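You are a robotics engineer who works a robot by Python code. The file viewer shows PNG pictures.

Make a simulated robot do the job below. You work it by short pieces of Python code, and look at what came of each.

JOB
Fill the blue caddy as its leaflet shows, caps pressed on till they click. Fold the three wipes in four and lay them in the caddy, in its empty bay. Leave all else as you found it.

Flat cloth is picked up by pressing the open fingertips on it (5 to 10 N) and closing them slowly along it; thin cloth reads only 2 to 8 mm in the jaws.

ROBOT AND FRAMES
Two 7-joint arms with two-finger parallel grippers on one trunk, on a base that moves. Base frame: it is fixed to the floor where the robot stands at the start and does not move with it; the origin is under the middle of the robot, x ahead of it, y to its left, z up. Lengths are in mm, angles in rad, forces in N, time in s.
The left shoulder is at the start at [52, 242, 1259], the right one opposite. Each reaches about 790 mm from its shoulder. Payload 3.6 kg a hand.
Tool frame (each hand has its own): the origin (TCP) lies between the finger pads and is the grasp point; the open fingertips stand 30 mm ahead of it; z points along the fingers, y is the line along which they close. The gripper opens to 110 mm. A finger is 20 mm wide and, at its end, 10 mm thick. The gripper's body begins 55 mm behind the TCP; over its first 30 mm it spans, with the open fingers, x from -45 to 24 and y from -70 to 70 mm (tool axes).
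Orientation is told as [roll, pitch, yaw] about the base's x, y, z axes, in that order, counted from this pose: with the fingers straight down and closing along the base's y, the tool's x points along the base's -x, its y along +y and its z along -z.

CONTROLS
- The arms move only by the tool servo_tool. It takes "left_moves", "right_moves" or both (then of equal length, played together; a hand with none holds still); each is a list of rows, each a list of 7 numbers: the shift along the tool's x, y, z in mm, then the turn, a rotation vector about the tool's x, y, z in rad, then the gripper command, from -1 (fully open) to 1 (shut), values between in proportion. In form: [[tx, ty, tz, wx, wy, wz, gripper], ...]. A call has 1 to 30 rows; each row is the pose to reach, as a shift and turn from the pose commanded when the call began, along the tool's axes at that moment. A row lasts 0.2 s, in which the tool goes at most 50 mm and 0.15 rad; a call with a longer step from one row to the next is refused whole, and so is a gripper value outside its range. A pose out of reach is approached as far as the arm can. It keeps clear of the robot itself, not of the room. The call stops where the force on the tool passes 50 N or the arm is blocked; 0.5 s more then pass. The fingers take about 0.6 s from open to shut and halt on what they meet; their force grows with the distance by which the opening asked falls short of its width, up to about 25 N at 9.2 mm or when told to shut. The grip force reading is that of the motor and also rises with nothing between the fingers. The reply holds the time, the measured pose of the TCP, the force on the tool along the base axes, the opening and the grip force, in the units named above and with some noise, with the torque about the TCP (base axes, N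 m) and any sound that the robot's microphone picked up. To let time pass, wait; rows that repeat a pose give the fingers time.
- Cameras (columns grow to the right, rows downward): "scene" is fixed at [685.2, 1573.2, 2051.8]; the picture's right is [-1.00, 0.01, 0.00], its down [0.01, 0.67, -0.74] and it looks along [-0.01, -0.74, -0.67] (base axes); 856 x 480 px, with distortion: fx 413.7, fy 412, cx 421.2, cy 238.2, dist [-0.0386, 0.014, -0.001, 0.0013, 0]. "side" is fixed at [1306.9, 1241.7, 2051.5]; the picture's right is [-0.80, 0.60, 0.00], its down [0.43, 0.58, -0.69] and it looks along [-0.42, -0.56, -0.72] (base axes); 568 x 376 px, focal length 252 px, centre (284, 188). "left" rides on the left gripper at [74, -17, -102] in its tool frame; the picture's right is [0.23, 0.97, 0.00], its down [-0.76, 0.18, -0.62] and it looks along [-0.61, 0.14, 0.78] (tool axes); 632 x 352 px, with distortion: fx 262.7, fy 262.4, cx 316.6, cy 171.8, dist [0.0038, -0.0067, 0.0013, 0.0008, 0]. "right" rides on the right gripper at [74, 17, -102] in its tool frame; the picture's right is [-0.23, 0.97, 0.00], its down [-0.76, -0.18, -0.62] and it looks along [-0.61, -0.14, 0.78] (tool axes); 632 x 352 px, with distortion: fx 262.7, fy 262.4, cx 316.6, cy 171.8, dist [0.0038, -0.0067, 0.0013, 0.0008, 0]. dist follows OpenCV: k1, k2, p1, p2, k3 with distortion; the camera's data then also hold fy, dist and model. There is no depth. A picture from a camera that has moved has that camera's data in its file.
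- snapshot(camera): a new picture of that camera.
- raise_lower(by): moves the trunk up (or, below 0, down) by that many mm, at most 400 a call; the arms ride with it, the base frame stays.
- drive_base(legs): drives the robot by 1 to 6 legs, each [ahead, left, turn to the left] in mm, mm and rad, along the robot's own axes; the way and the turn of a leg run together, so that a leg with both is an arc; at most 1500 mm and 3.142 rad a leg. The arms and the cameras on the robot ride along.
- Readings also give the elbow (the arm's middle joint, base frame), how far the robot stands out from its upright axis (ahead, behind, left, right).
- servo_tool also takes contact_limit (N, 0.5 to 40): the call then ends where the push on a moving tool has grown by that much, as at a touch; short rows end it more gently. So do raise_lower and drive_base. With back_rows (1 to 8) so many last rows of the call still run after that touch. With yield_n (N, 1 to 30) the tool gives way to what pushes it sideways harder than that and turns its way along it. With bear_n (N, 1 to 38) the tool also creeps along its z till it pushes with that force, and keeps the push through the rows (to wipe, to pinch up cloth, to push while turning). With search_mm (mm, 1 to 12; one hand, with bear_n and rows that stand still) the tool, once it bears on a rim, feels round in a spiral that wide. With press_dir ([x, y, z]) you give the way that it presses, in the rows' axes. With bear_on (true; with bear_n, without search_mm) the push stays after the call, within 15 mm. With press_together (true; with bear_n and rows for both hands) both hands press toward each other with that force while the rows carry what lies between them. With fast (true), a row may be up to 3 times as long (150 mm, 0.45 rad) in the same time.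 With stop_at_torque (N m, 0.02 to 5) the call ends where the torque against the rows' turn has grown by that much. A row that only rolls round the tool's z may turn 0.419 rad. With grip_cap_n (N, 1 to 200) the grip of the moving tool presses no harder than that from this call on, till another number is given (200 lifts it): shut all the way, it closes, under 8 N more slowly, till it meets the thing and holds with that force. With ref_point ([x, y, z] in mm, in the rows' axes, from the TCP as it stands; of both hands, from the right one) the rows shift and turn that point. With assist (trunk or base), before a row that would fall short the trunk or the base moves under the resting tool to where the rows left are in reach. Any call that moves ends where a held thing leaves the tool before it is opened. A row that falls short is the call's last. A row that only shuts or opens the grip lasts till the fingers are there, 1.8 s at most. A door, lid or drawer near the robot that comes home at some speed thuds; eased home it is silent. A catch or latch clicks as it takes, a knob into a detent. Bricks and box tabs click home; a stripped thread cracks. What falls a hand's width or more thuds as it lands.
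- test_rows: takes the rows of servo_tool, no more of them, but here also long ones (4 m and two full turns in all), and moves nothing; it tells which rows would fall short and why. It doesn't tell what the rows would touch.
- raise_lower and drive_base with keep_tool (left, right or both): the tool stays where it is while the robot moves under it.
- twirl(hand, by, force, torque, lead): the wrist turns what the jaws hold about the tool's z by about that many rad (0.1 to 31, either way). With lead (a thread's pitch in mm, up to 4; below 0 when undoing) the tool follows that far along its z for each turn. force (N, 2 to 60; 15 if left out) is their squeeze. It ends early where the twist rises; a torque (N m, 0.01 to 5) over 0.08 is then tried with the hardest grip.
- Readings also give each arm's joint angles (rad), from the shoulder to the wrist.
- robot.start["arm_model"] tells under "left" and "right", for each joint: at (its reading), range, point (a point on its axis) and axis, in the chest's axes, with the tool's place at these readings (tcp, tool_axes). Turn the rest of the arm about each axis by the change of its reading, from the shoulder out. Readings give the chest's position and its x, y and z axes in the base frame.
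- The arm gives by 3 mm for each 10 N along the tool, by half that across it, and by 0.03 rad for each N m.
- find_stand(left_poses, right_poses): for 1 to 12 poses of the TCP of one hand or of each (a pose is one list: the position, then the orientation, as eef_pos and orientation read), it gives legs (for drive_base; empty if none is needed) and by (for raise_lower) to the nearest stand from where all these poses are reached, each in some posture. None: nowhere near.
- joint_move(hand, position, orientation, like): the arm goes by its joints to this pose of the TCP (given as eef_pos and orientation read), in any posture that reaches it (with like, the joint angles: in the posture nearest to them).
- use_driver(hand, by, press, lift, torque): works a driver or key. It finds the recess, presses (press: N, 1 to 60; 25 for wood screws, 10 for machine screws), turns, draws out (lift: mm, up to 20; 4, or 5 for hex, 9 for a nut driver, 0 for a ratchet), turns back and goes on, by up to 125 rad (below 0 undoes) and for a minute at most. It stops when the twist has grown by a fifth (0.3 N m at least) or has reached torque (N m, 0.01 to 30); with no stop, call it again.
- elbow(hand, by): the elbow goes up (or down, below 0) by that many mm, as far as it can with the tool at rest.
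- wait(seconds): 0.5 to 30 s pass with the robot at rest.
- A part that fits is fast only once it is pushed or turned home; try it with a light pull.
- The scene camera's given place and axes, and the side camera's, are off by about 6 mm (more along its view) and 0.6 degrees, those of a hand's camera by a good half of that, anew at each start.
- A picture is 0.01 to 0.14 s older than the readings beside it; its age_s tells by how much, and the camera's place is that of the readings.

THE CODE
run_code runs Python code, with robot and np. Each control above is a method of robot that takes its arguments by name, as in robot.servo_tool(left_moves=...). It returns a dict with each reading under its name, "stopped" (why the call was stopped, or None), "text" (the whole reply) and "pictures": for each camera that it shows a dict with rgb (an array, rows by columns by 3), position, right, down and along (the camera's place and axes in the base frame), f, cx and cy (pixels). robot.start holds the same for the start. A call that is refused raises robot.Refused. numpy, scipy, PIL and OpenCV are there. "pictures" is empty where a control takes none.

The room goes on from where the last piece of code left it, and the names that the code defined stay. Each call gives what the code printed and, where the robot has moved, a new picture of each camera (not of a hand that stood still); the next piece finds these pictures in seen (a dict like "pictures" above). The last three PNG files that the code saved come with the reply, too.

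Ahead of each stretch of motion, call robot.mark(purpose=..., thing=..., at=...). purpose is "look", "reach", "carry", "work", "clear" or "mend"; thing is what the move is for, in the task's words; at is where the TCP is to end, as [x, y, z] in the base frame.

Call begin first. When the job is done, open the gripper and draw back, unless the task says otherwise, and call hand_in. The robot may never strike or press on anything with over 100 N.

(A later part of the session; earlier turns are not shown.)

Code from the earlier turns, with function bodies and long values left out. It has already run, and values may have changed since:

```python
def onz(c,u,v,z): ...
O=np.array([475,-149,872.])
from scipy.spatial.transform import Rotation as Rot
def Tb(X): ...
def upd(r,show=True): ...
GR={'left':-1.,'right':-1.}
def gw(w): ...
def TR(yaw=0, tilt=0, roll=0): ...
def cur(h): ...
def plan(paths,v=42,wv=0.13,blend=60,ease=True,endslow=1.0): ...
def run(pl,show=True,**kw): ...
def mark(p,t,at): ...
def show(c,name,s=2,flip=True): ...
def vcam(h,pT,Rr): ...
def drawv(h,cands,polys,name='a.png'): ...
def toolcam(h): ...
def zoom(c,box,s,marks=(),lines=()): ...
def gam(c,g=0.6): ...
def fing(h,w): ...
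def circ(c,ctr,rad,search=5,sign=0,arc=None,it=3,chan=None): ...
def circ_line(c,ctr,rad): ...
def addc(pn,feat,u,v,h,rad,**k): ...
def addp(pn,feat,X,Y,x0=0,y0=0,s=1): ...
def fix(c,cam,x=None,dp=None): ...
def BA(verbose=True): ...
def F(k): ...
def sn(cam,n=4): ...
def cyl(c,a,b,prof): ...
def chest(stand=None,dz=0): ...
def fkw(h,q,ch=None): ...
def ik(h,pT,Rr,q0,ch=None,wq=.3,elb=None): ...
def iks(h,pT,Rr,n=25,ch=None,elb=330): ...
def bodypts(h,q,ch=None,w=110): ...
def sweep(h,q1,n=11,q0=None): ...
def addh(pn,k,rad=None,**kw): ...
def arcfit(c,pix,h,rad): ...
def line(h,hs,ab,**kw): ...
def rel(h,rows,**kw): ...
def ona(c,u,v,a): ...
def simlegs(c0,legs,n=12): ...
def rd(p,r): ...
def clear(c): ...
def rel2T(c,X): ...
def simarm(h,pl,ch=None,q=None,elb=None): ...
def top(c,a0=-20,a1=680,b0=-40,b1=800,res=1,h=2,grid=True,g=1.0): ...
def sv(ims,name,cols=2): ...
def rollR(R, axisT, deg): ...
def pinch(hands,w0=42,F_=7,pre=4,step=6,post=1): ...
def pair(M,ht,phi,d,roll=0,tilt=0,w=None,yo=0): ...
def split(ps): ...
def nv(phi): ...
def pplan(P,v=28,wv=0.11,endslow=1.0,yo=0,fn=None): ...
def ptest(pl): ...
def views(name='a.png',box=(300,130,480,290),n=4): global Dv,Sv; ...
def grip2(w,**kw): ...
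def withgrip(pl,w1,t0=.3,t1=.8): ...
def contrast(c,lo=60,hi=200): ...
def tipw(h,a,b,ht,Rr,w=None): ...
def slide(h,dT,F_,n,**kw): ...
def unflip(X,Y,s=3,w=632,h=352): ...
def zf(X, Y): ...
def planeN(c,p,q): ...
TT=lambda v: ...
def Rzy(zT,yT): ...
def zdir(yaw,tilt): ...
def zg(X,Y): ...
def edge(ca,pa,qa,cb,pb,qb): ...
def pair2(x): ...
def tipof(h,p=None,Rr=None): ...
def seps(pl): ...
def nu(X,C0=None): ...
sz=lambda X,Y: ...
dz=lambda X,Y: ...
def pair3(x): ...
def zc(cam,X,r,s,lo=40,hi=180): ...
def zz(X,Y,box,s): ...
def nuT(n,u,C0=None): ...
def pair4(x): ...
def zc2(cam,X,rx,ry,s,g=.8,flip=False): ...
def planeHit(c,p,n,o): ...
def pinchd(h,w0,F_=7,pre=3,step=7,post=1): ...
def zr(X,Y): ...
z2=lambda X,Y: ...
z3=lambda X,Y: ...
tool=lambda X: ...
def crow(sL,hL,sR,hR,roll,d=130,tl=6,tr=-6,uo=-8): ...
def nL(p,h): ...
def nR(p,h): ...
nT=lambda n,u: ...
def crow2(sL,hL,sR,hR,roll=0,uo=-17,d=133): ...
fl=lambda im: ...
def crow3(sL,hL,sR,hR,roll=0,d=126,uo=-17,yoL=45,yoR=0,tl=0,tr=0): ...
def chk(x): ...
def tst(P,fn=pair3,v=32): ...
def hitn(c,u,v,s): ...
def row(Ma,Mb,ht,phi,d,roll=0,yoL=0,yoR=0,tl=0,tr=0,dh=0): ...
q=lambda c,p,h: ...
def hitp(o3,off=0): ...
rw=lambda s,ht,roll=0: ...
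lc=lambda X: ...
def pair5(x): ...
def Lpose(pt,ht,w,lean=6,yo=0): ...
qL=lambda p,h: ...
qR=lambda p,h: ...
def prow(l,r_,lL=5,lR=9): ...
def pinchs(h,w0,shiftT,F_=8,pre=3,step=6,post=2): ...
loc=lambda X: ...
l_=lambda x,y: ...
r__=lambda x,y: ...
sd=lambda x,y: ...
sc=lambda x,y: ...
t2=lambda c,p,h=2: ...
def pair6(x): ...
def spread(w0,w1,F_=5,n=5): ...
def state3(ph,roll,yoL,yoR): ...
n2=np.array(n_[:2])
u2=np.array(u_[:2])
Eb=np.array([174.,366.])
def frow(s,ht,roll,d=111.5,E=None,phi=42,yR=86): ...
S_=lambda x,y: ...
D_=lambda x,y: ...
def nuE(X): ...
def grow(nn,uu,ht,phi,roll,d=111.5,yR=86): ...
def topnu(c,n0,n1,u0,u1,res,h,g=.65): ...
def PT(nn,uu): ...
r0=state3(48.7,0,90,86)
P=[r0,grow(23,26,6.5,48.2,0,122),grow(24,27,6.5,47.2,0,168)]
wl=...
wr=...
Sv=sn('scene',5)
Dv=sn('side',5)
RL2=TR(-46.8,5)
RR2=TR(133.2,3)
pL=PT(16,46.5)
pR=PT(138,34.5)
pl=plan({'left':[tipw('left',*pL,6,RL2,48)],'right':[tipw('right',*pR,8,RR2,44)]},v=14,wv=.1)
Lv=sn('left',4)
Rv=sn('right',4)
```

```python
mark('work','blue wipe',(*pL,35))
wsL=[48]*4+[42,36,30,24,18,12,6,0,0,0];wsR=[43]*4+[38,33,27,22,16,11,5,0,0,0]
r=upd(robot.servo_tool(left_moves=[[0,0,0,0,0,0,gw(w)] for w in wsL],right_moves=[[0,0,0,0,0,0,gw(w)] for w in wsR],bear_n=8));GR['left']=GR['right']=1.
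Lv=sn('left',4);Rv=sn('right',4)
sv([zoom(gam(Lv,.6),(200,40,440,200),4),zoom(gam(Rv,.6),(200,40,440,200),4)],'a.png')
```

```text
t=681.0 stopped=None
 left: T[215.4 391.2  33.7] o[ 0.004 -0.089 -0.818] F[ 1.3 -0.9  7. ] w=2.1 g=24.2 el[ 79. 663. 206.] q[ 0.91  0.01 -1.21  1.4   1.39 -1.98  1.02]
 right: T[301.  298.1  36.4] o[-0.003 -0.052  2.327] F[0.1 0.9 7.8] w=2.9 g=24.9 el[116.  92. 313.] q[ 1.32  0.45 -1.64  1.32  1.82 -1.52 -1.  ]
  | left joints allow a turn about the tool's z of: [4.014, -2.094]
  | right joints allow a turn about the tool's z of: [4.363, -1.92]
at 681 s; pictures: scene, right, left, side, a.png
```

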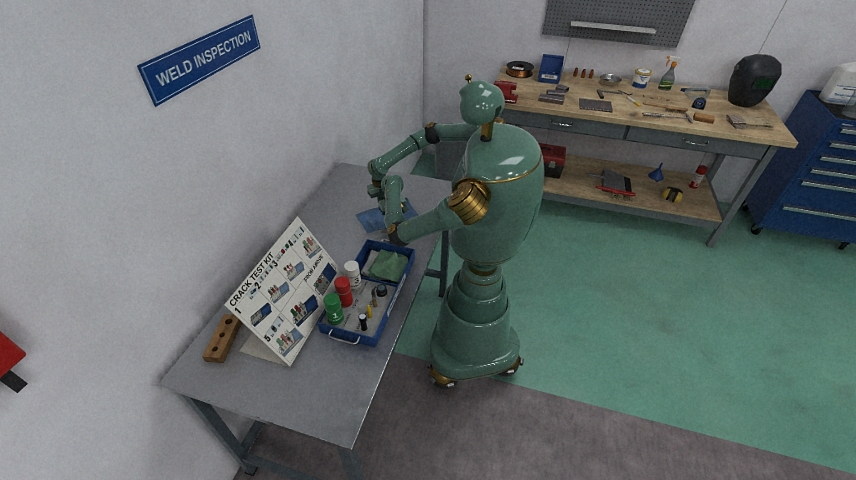

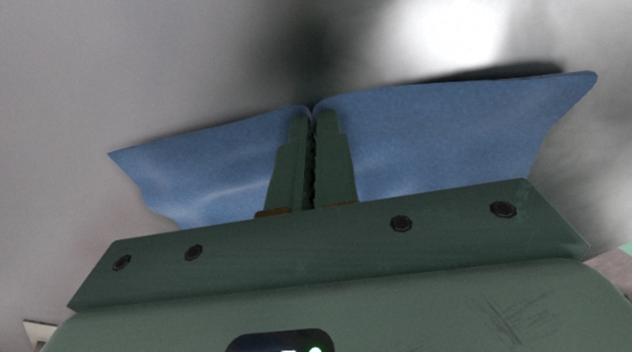

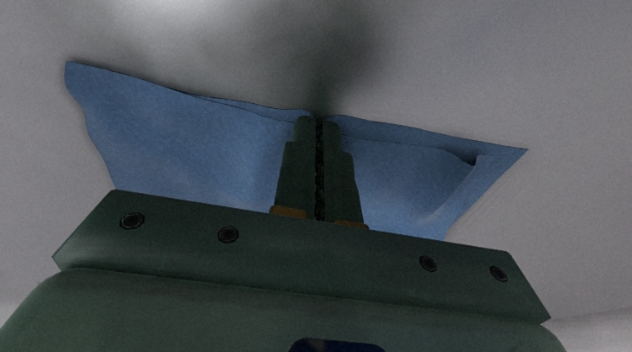

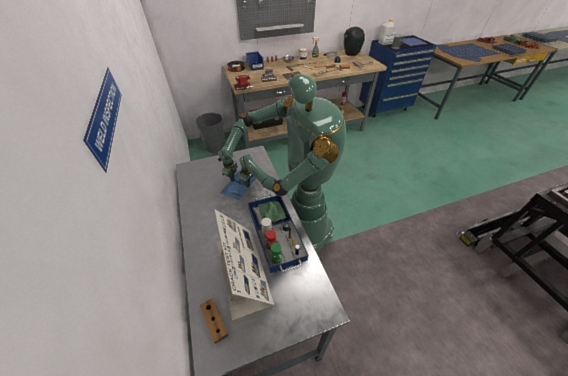

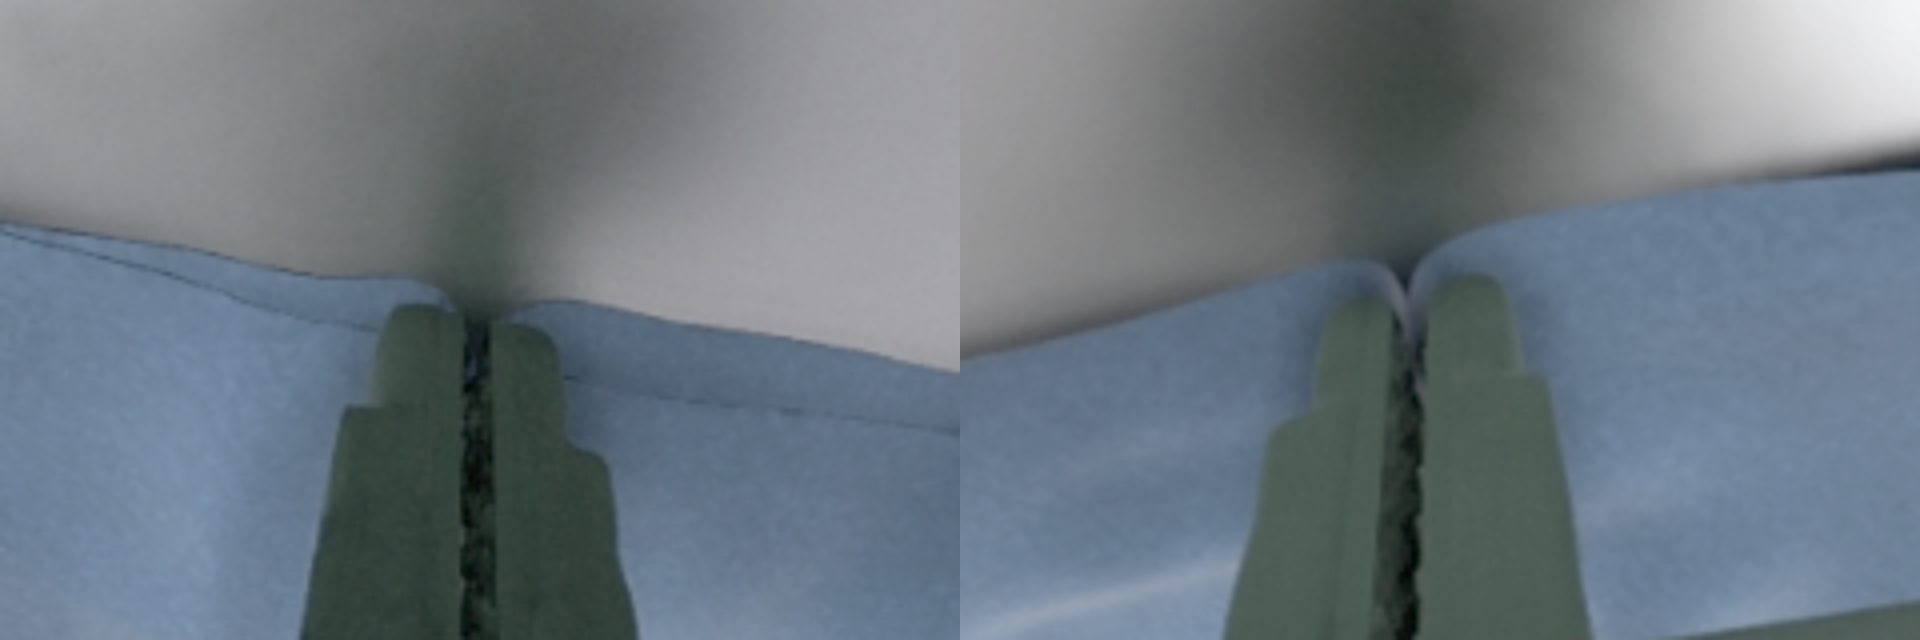

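```python
def state4(roll,tl,tr):
    tL,tR=tipof('left'),tipof('right');dv=tL-tR;M0=(tL+tR)/2
    return [M0[0],M0[1],M0[2],np.degrees(np.arctan2(dv[0],dv[1])),np.hypot(dv[0],dv[1])/2,roll,tl,tr]
s0=state4(0,5,3);print(np.round(s0,1))
for k,h in enumerate(('left','right')):
    p=pair2(np.array(s0))[k];print((np.array(p[0])-Tb(cur(h)[0])).round(1),Rot.from_matrix(p[1]@cur(h)[1].T).magnitude())
P=[s0,[s0[0]-1,s0[1]+1,58,s0[3],s0[4],0,5,3]]
pl=pplan(P,v=18,wv=.08,fn=pair2)
if ptest(pl):
    mark('carry','blue wipe',(s0[0],s0[1],91))
    r=run(pl)
Lv=sn('left',4);Rv=sn('right',4)
sv([zoom(gam(Lv,.6),(60,0,560,220),3),zoom(gam(Rv,.6),(60,0,560,220),3)],'a.png',cols=1)
```

```text
[258.6 344.3   1.2 -42.6  61.1   0.    5.    3. ]
[0.1 0.1 0.7] 0.011548769938813905
[ 0.1  0.  -0.7] 0.013929686524333042
5 rows: every row is in reach
t=682.5 stopped=None
 left: T[215.2 392.7  87.3] o[-0.005 -0.086 -0.827] F[1.1 0.1 0.2] w=2.1 g=23.1 el[ 95. 669. 228.] q[ 1.    0.03 -1.19  1.51  1.58 -2.14  1.17]
 right: T[300.1 299.2  89.1] o[ 0.006 -0.047  2.313] F[ 0.5 -0.2  0.6] w=2.9 g=25.0 el[119.  81. 342.] q[ 1.42  0.49 -1.63  1.42  1.92 -1.63 -0.88]
  | left joints allow a turn about the tool's z of: [4.189, -1.745]
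  | right joints allow a turn about the tool's z of: [4.189, -2.094]
at 683 s; pictures: scene, right, left, side, a.png
```

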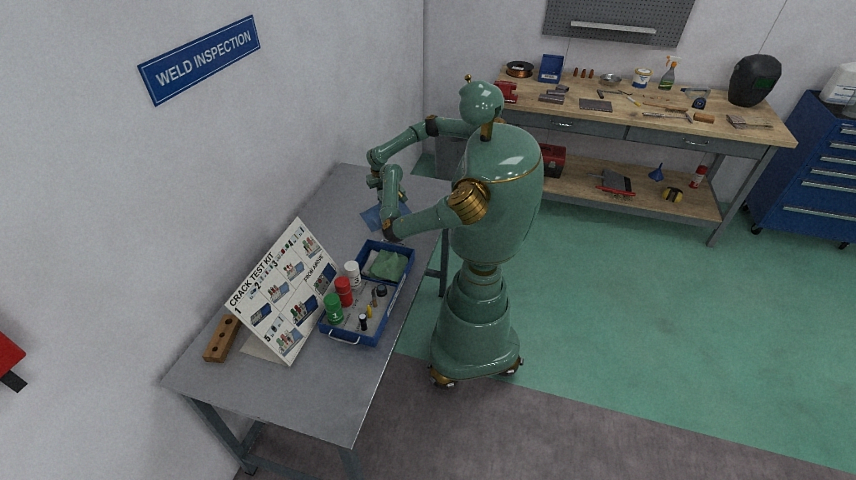

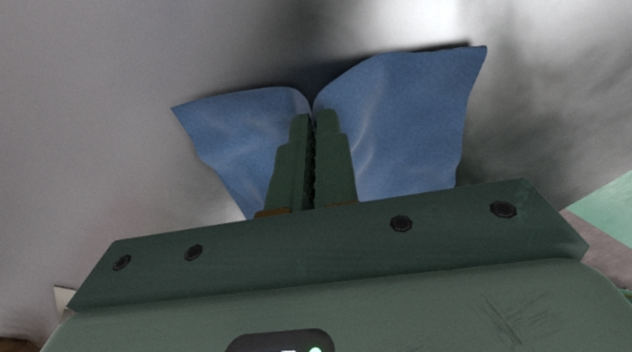

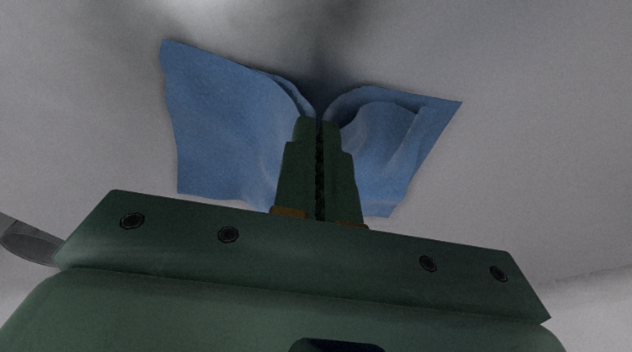

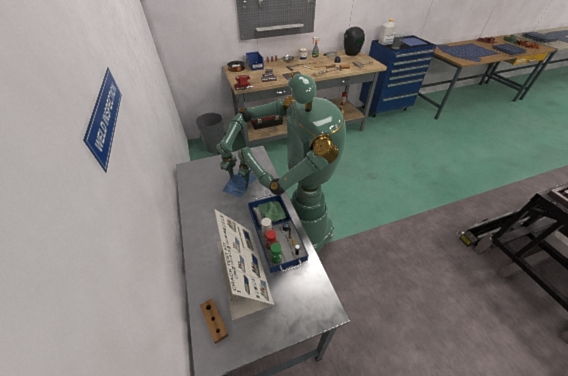

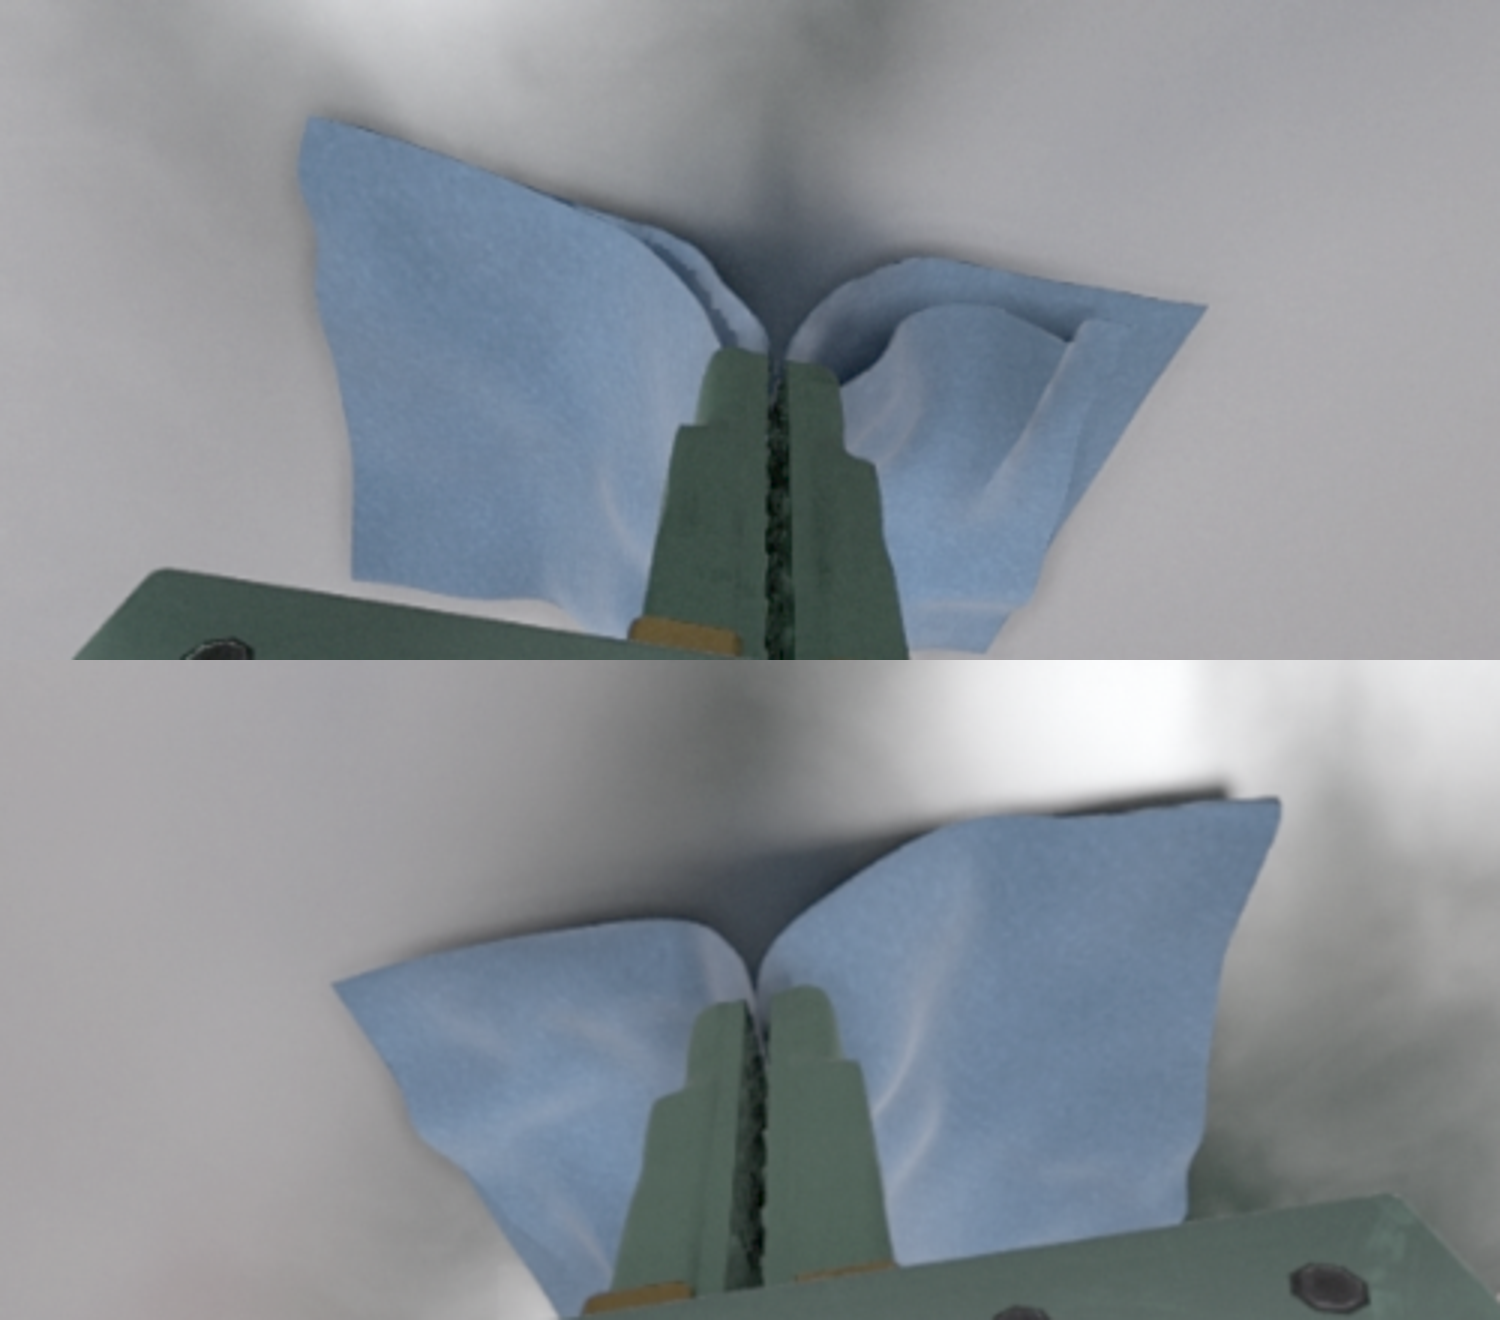

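```python
s0=state4(0,5,3);d_=s0[4]
P=[s0,[256,350,125,-42,d_,0,5,3],[258,385,190,-37,d_,1,5,3],[272,520,205,-17,d_,6,5,3],[280,625,200,-4,d_,9,5,3],[280,656,192,0,d_,10,5,3]]
pl=pplan(P,v=26,wv=.09,fn=pair2,endslow=1.5)
P2=P+[[262,660,172,0,d_,9,5,3],[228,664,160,0,d_,7,5,3],[195,666,135,0,d_,6,5,3],[160,666,100,0,d_,7,5,3],[120,666,64,0,d_,9,5,3],[90,666,38,0,d_,10,5,3]]
ptest(pplan(P2,v=32,wv=.1,fn=pair2))
if ptest(pl):
    mark('carry','blue wipe',(275,656,225))
    r=run(pl)
Lv=sn('left',3);Rv=sn('right',3)
sv([gam(Lv,.7)['rgb'],gam(Rv,.7)['rgb']],'b.png')
Sv=sn('scene',6);Dv=sn('side',6)
sv([zoom(gam(Sv,.7),(330,195,430,295),9),zoom(gam(Dv,.7),(220,165,295,240),12)],'c.png')
```

```text
24 rows: every row is in reach
20 rows: every row is in reach
t=687.2 stopped=None
 left: T[273.  719.3 226.2] o[ 0.18  -0.077 -1.58 ] F[ 0.9  0.5 -0.2] w=2.1 g=23.1 el[ 37. 897. 285.] q[ 0.98  0.8  -0.64  1.89  2.06 -2.41  0.1 ]
 right: T[275.6 593.5 226.4] o[-0.173 -0.056  1.575] F[ 0.7 -0.2  0.9] w=2.9 g=24.5 el[131. 317. 442.] q[ 1.78 -0.28 -1.75  1.02  2.11 -1.61  0.21]
  | left joints allow a turn about the tool's z of: [3.316, -3.142]
  | right joints allow a turn about the tool's z of: [2.967, -3.316]
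at 687 s; pictures: scene, right, left, side, b.png, c.png
```

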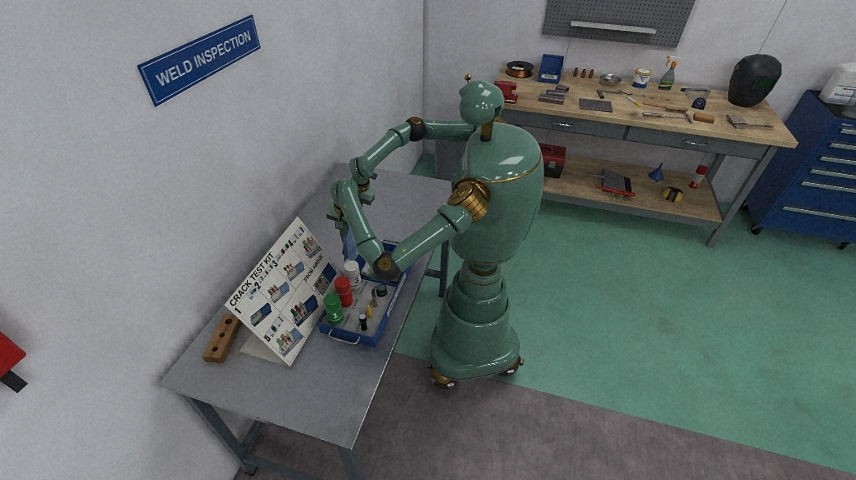

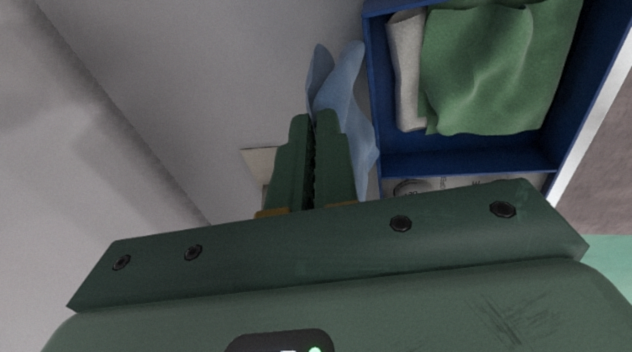

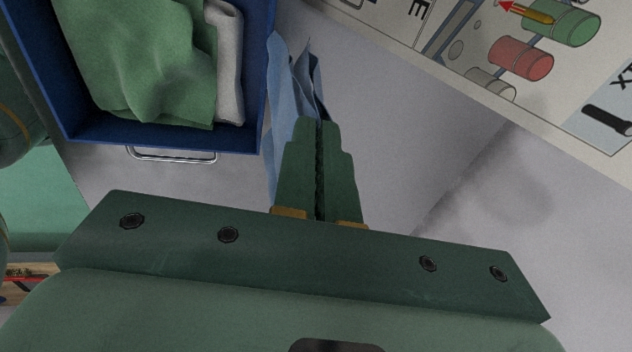

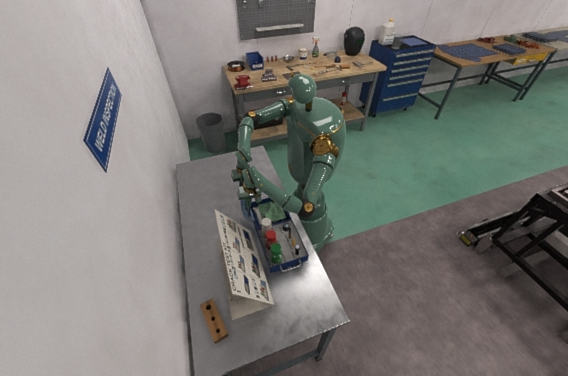

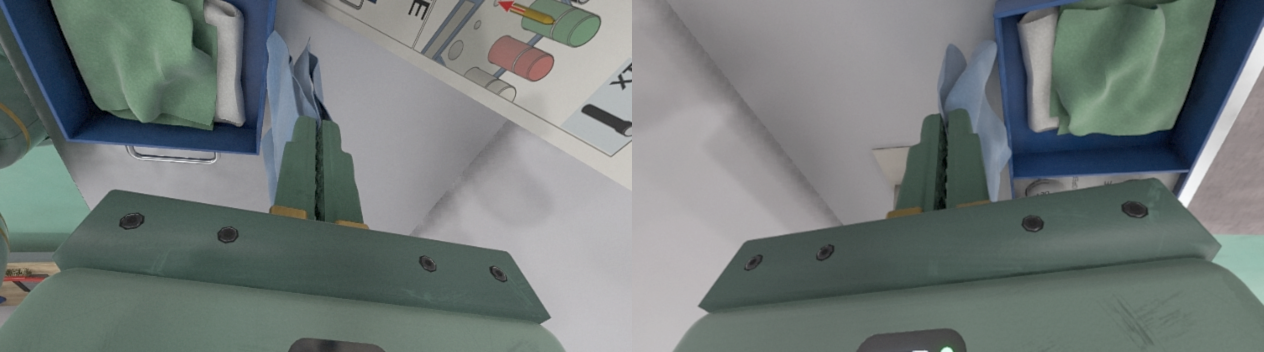

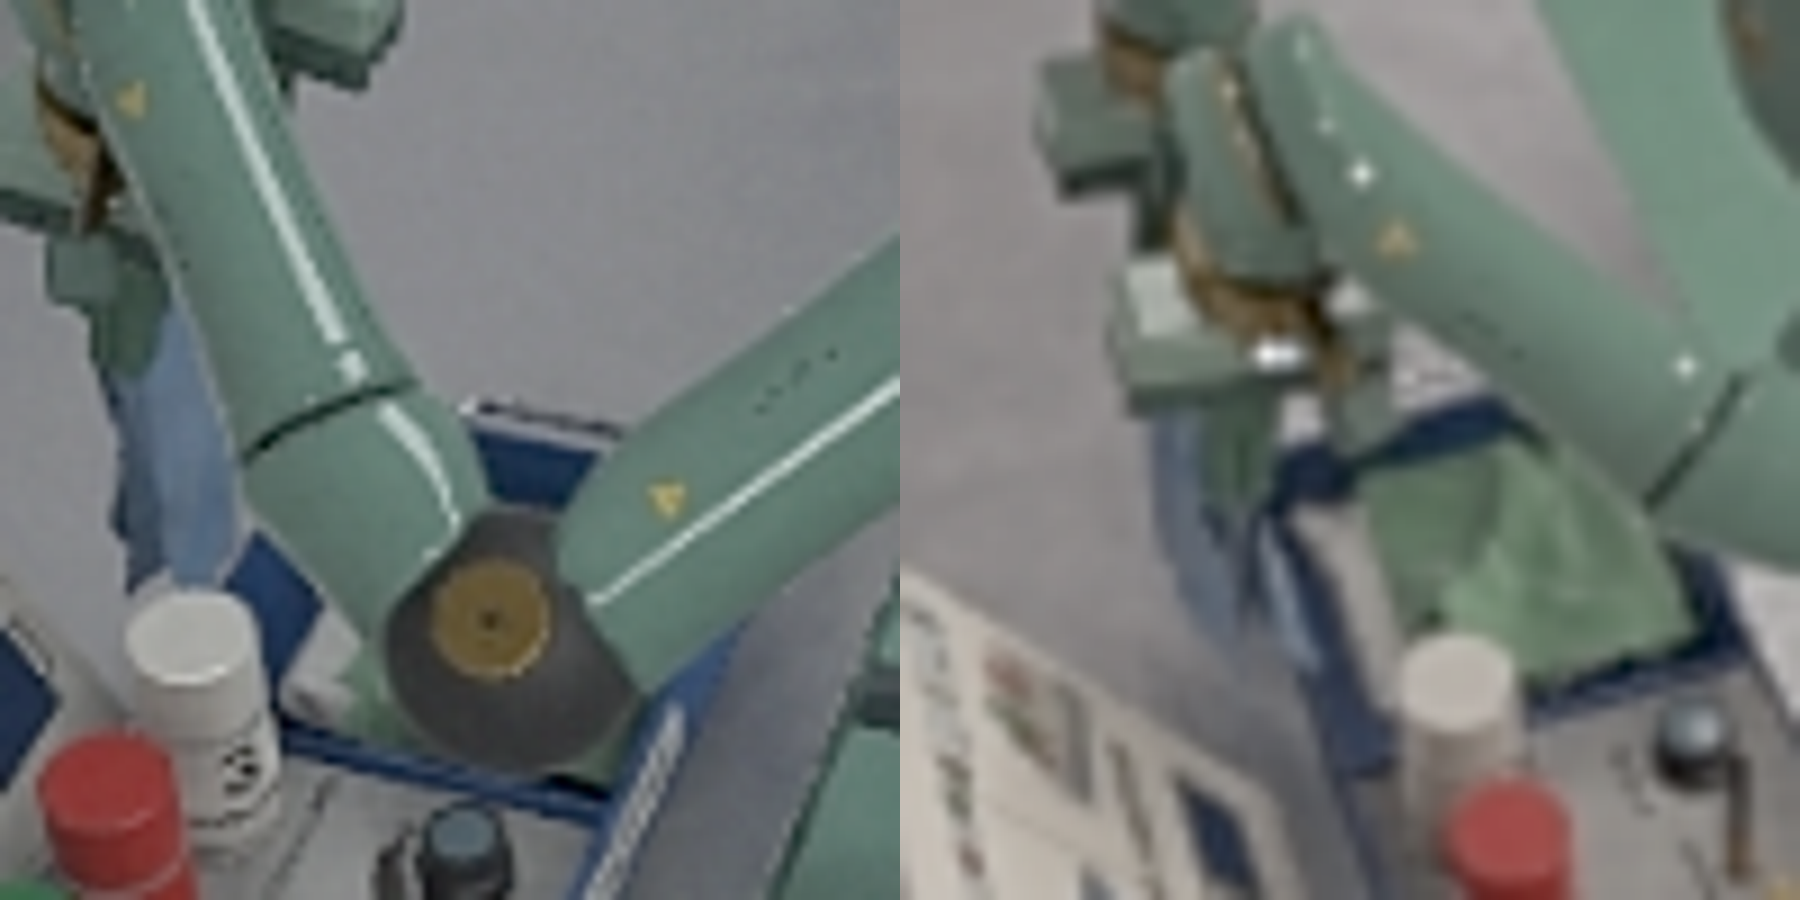

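```python
Lv=sn('left',5);Rv=sn('right',5)
sv([zoom(gam(Lv,.6),(220,0,380,220),5),zoom(gam(Rv,.6),(270,0,430,220),5)],'a.png')
for n,c,p in(('L near end',Lv,(273,30)),('L mid',Lv,(296,62)),('L far end',Lv,(309,37)),('L far2',Lv,(319,60)),('L near edge',Lv,(263,140)),('R near end',Rv,(362,42)),('R far end',Rv,(319,44)),('R near b',Rv,(380,155))):
    print(n,[Tb(onz(c,*p,O[2]+hh)).round()[:2] for hh in (53,65)])
print(tipof('left'),tipof('right'))
for p in ((318,0),(470,95),(610,160)): print('leaflet',[Tb(onz(Lv,*p,O[2]+hh)).round() for hh in (0,50,100,150,200,250)])
```

```text
L near end [array([258., 723.]), array([257., 727.])]
L mid [array([284., 698.]), array([282., 703.])]
L far end [array([292., 724.]), array([289., 727.])]
L far2 [array([306., 704.]), array([303., 709.])]
L near edge [array([261., 596.]), array([260., 606.])]
R near end [array([261., 599.]), array([260., 596.])]
R far end [array([301., 594.]), array([298., 590.])]
R near b [array([254., 738.]), array([253., 728.])]
[278.39035175 716.99038472 193.47214413] [280.76682781 595.17560006 192.39414215]
leaflet [array([304., 745.,   0.]), array([294., 754.,  50.]), array([283., 763., 100.]), array([273., 771., 150.]), array([263., 780., 200.]), array([253., 789., 250.])]
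leaflet [array([556., 674.,   0.]), array([506., 694.,  50.]), array([456., 714., 100.]), array([406., 734., 150.]), array([355., 754., 200.]), array([305., 774., 250.])]
leaflet [array([1003.,  587.,    0.]), array([882., 621.,  50.]), array([761., 654., 100.]), array([640., 688., 150.]), array([520., 722., 200.]), array([399., 756., 250.])]
at 687 s; pictures: a.png
```

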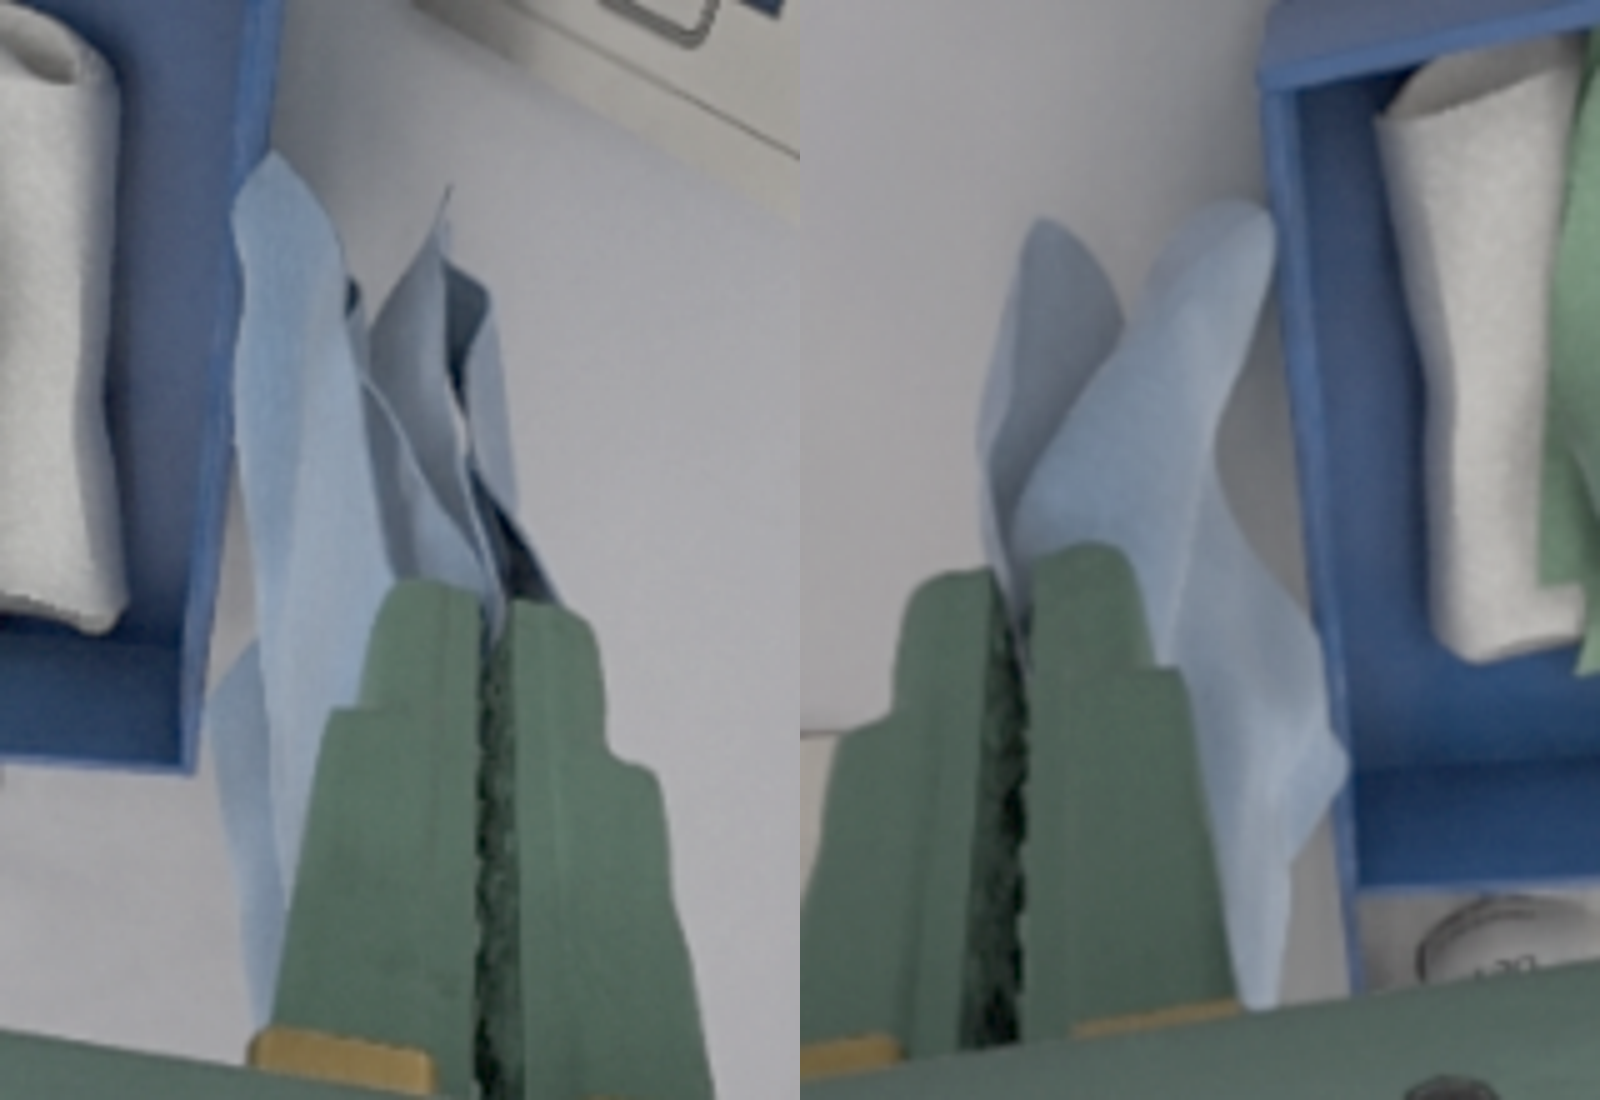

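```python
s0=state4(10,5,3);d_=61.
P=[s0,[293,656,184,0,d_,11,5,3],[293,657,163,0,d_,11,5,3],[262,660,156,0,d_,9,5,3],[225,664,147,0,d_,7,5,3],[190,666,124,0,d_,7,5,3],[155,667,95,0,d_,8,5,3],[120,667,64,0,d_,9,5,3],[100,667,46,0,d_,10,5,3]]
pl=pplan(P,v=17,wv=.09,fn=pair2,endslow=1.2)
if ptest(pl):
    mark('carry','blue wipe',(95,667,79))
    r=run(pl)
Lv=sn('left',3);Rv=sn('right',3)
sv([zoom(gam(Lv,.7),(200,0,632,240),2),zoom(gam(Rv,.7),(0,0,432,240),2)],'b.png')
Sv=sn('scene',6);Dv=sn('side',6)
sv([zoom(gam(Sv,.7),(340,215,430,305),10),zoom(gam(Dv,.7),(235,180,300,245),13)],'c.png')
```

```text
18 rows: every row is in reach
t=691.3 stopped=None
 left: T[ 94.  731.2  79.9] o[ 0.171 -0.089 -1.588] F[1.1 0.1 0.1] w=2.1 g=23.6 el[-152.  939.  226.] q[-0.04  0.96 -0.25  2.41  1.45 -1.94 -0.14]
 right: T[ 94.9 603.5  80. ] o[-0.175 -0.052  1.585] F[ 0.8 -0.5  0.9] w=2.9 g=25.3 el[124. 326. 359.] q[ 1.51 -0.32 -1.93  1.54  1.68 -1.51  0.82]
  | left joints allow a turn about the tool's z of: [2.793, -3.142]
  | right joints allow a turn about the tool's z of: [2.094, -3.84]
at 692 s; pictures: scene, right, left, side, b.png, c.png
```

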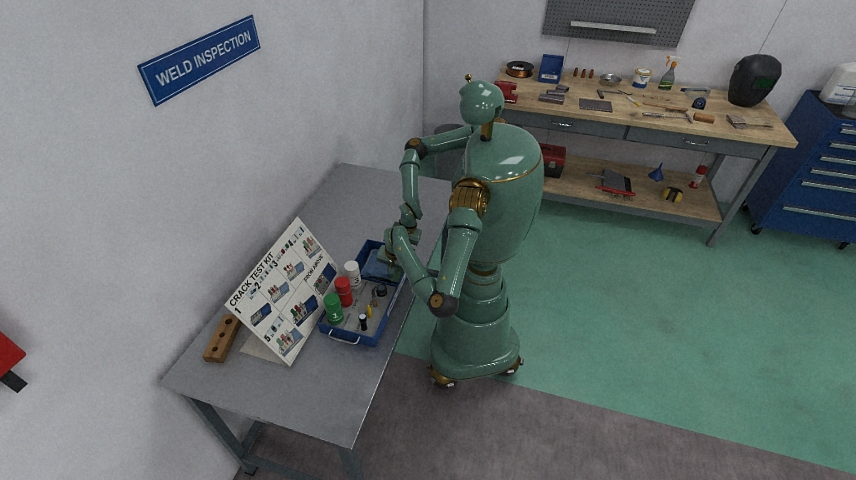

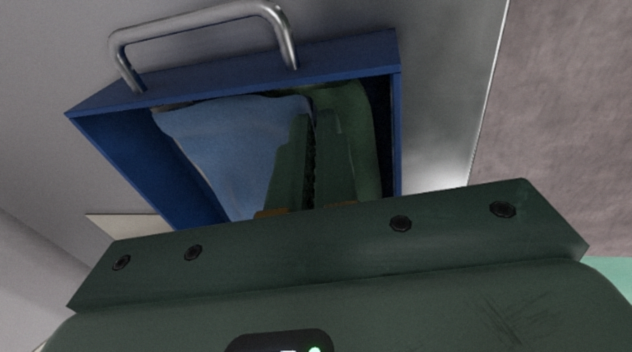

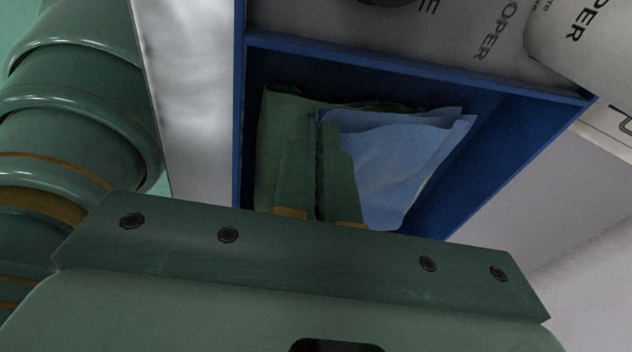

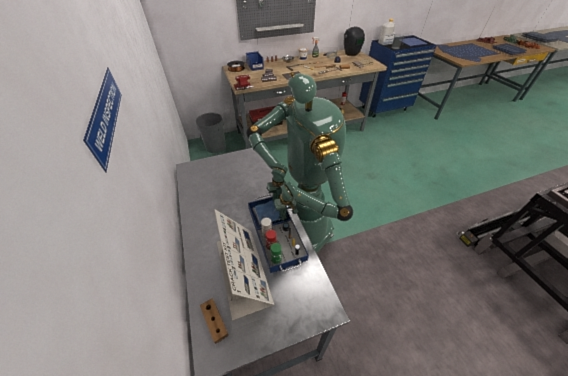

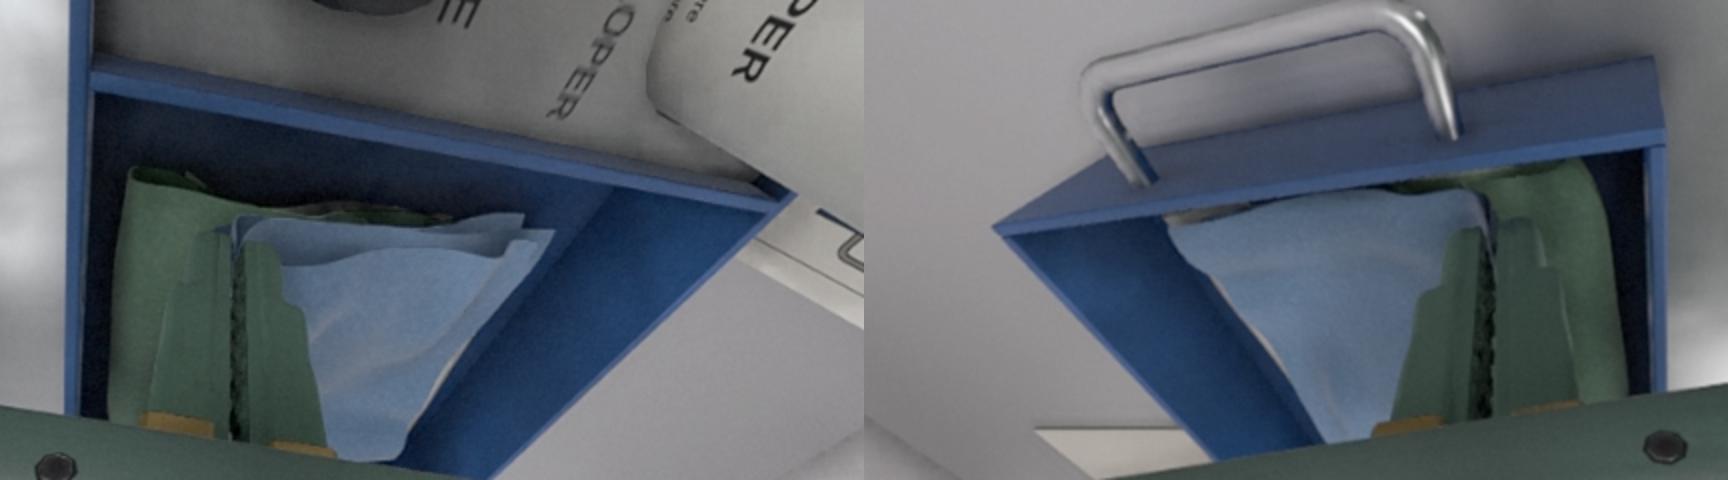

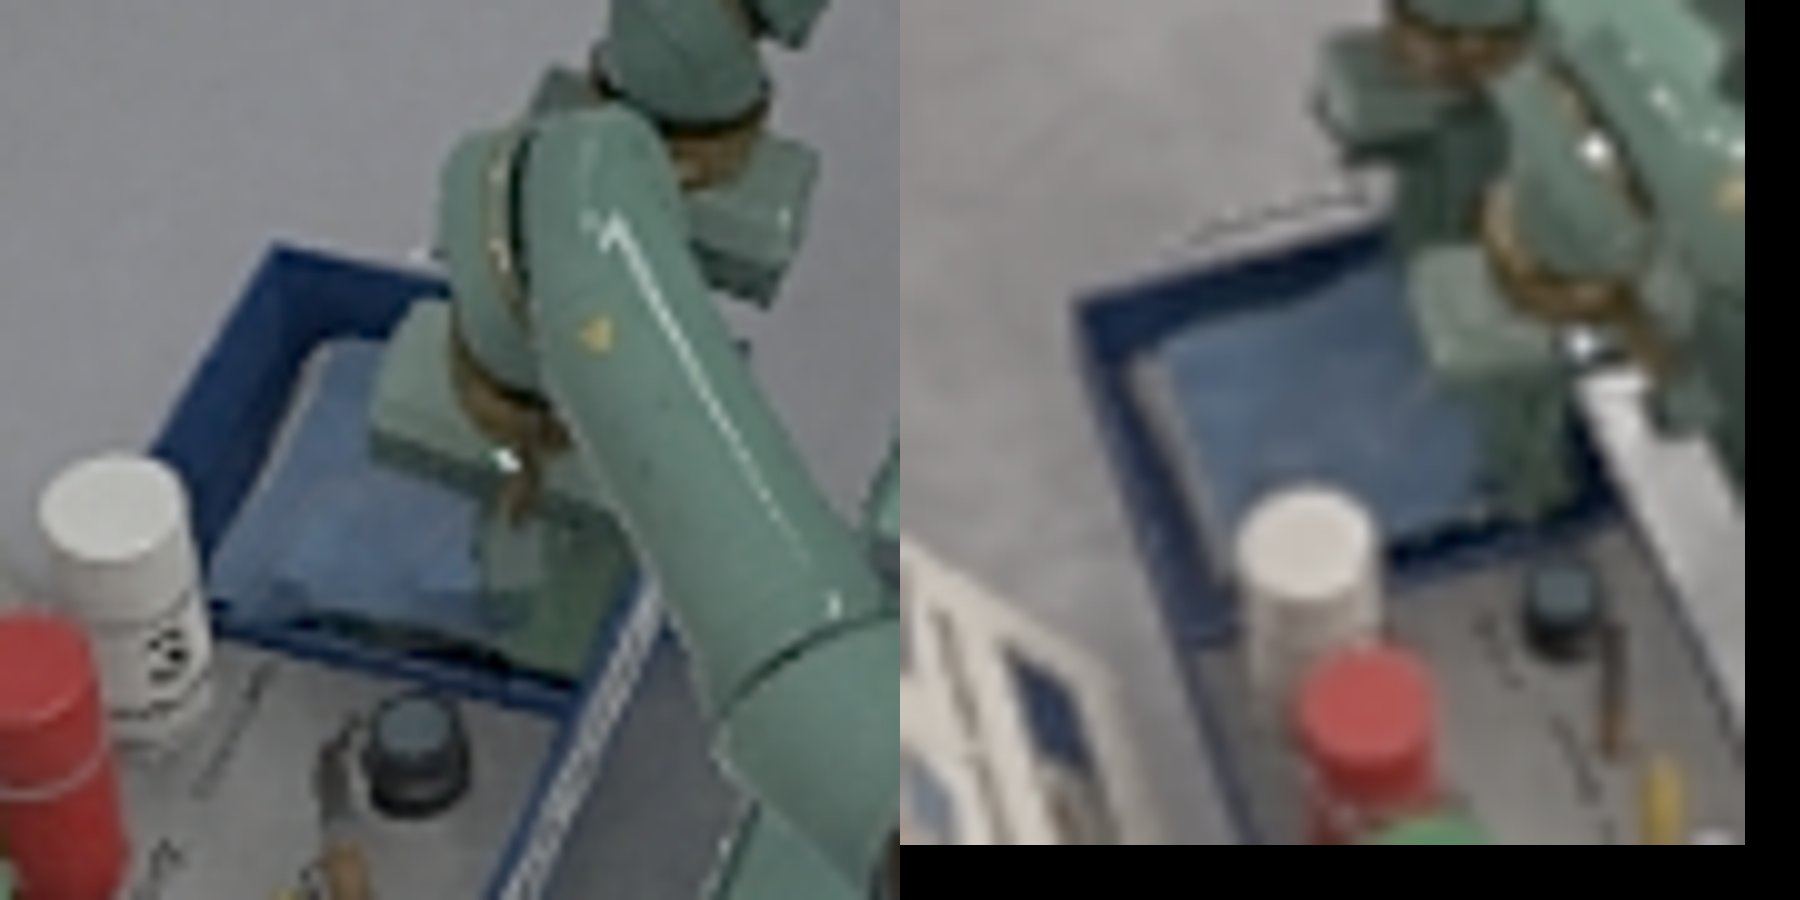

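```python
s0=state4(10,5,3)
P=[s0,[92,667,27,0,61,10,5,3]]
pl=pplan(P,v=10,wv=.09,fn=pair2,endslow=1.0)
if ptest(pl):
    mark('carry','blue wipe',(87,667,60))
    r=run(pl,contact_limit=4)
    mark('clear','blue wipe',(87,667,60))
    r=grip2(17)
Lv=sn('left',3);Rv=sn('right',3)
sv([zoom(gam(Lv,.55),(230,60,530,260),3),zoom(gam(Rv,.55),(100,60,400,260),3)],'b.png')
```

```text
4 rows: every row is in reach
t=693.9 stopped=None
 left: T[ 87.3 730.6  59.5] o[ 0.178 -0.086 -1.587] F[ 1.2 -0.2  0.5] w=2.1 g=23.8 el[-166.  934.  217.] q[-0.1   0.93 -0.25  2.39  1.35 -1.88 -0.2 ]
 right: T[ 85.9 604.1  60.8] o[-0.175 -0.053  1.577] F[ 1.  -0.1  1. ] w=2.9 g=25.4 el[118. 325. 333.] q[ 1.42 -0.31 -1.92  1.53  1.61 -1.56  0.85]
  | left joints allow a turn about the tool's z of: [2.793, -3.316]
  | right joints allow a turn about the tool's z of: [2.094, -3.84]
t=695.0 stopped=None
 left: T[ 87.6 730.8  59.1] o[ 0.176 -0.087 -1.587] F[1.3 0.2 0.3] w=17.2 g=0.0 el[-166.  934.  217.] q[-0.1   0.93 -0.25  2.39  1.35 -1.88 -0.2 ]
 right: T[ 86.8 603.5  61.1] o[-0.173 -0.053  1.577] F[ 0.8 -0.6  0.7] w=17.0 g=0.1 el[118. 324. 333.] q[ 1.42 -0.31 -1.92  1.53  1.62 -1.56  0.84]
  | left joints allow a turn about the tool's z of: [2.793, -3.316]
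  | right joints allow a turn about the tool's z of: [2.094, -3.84]
at 695 s; pictures: scene, right, left, side, b.png
```

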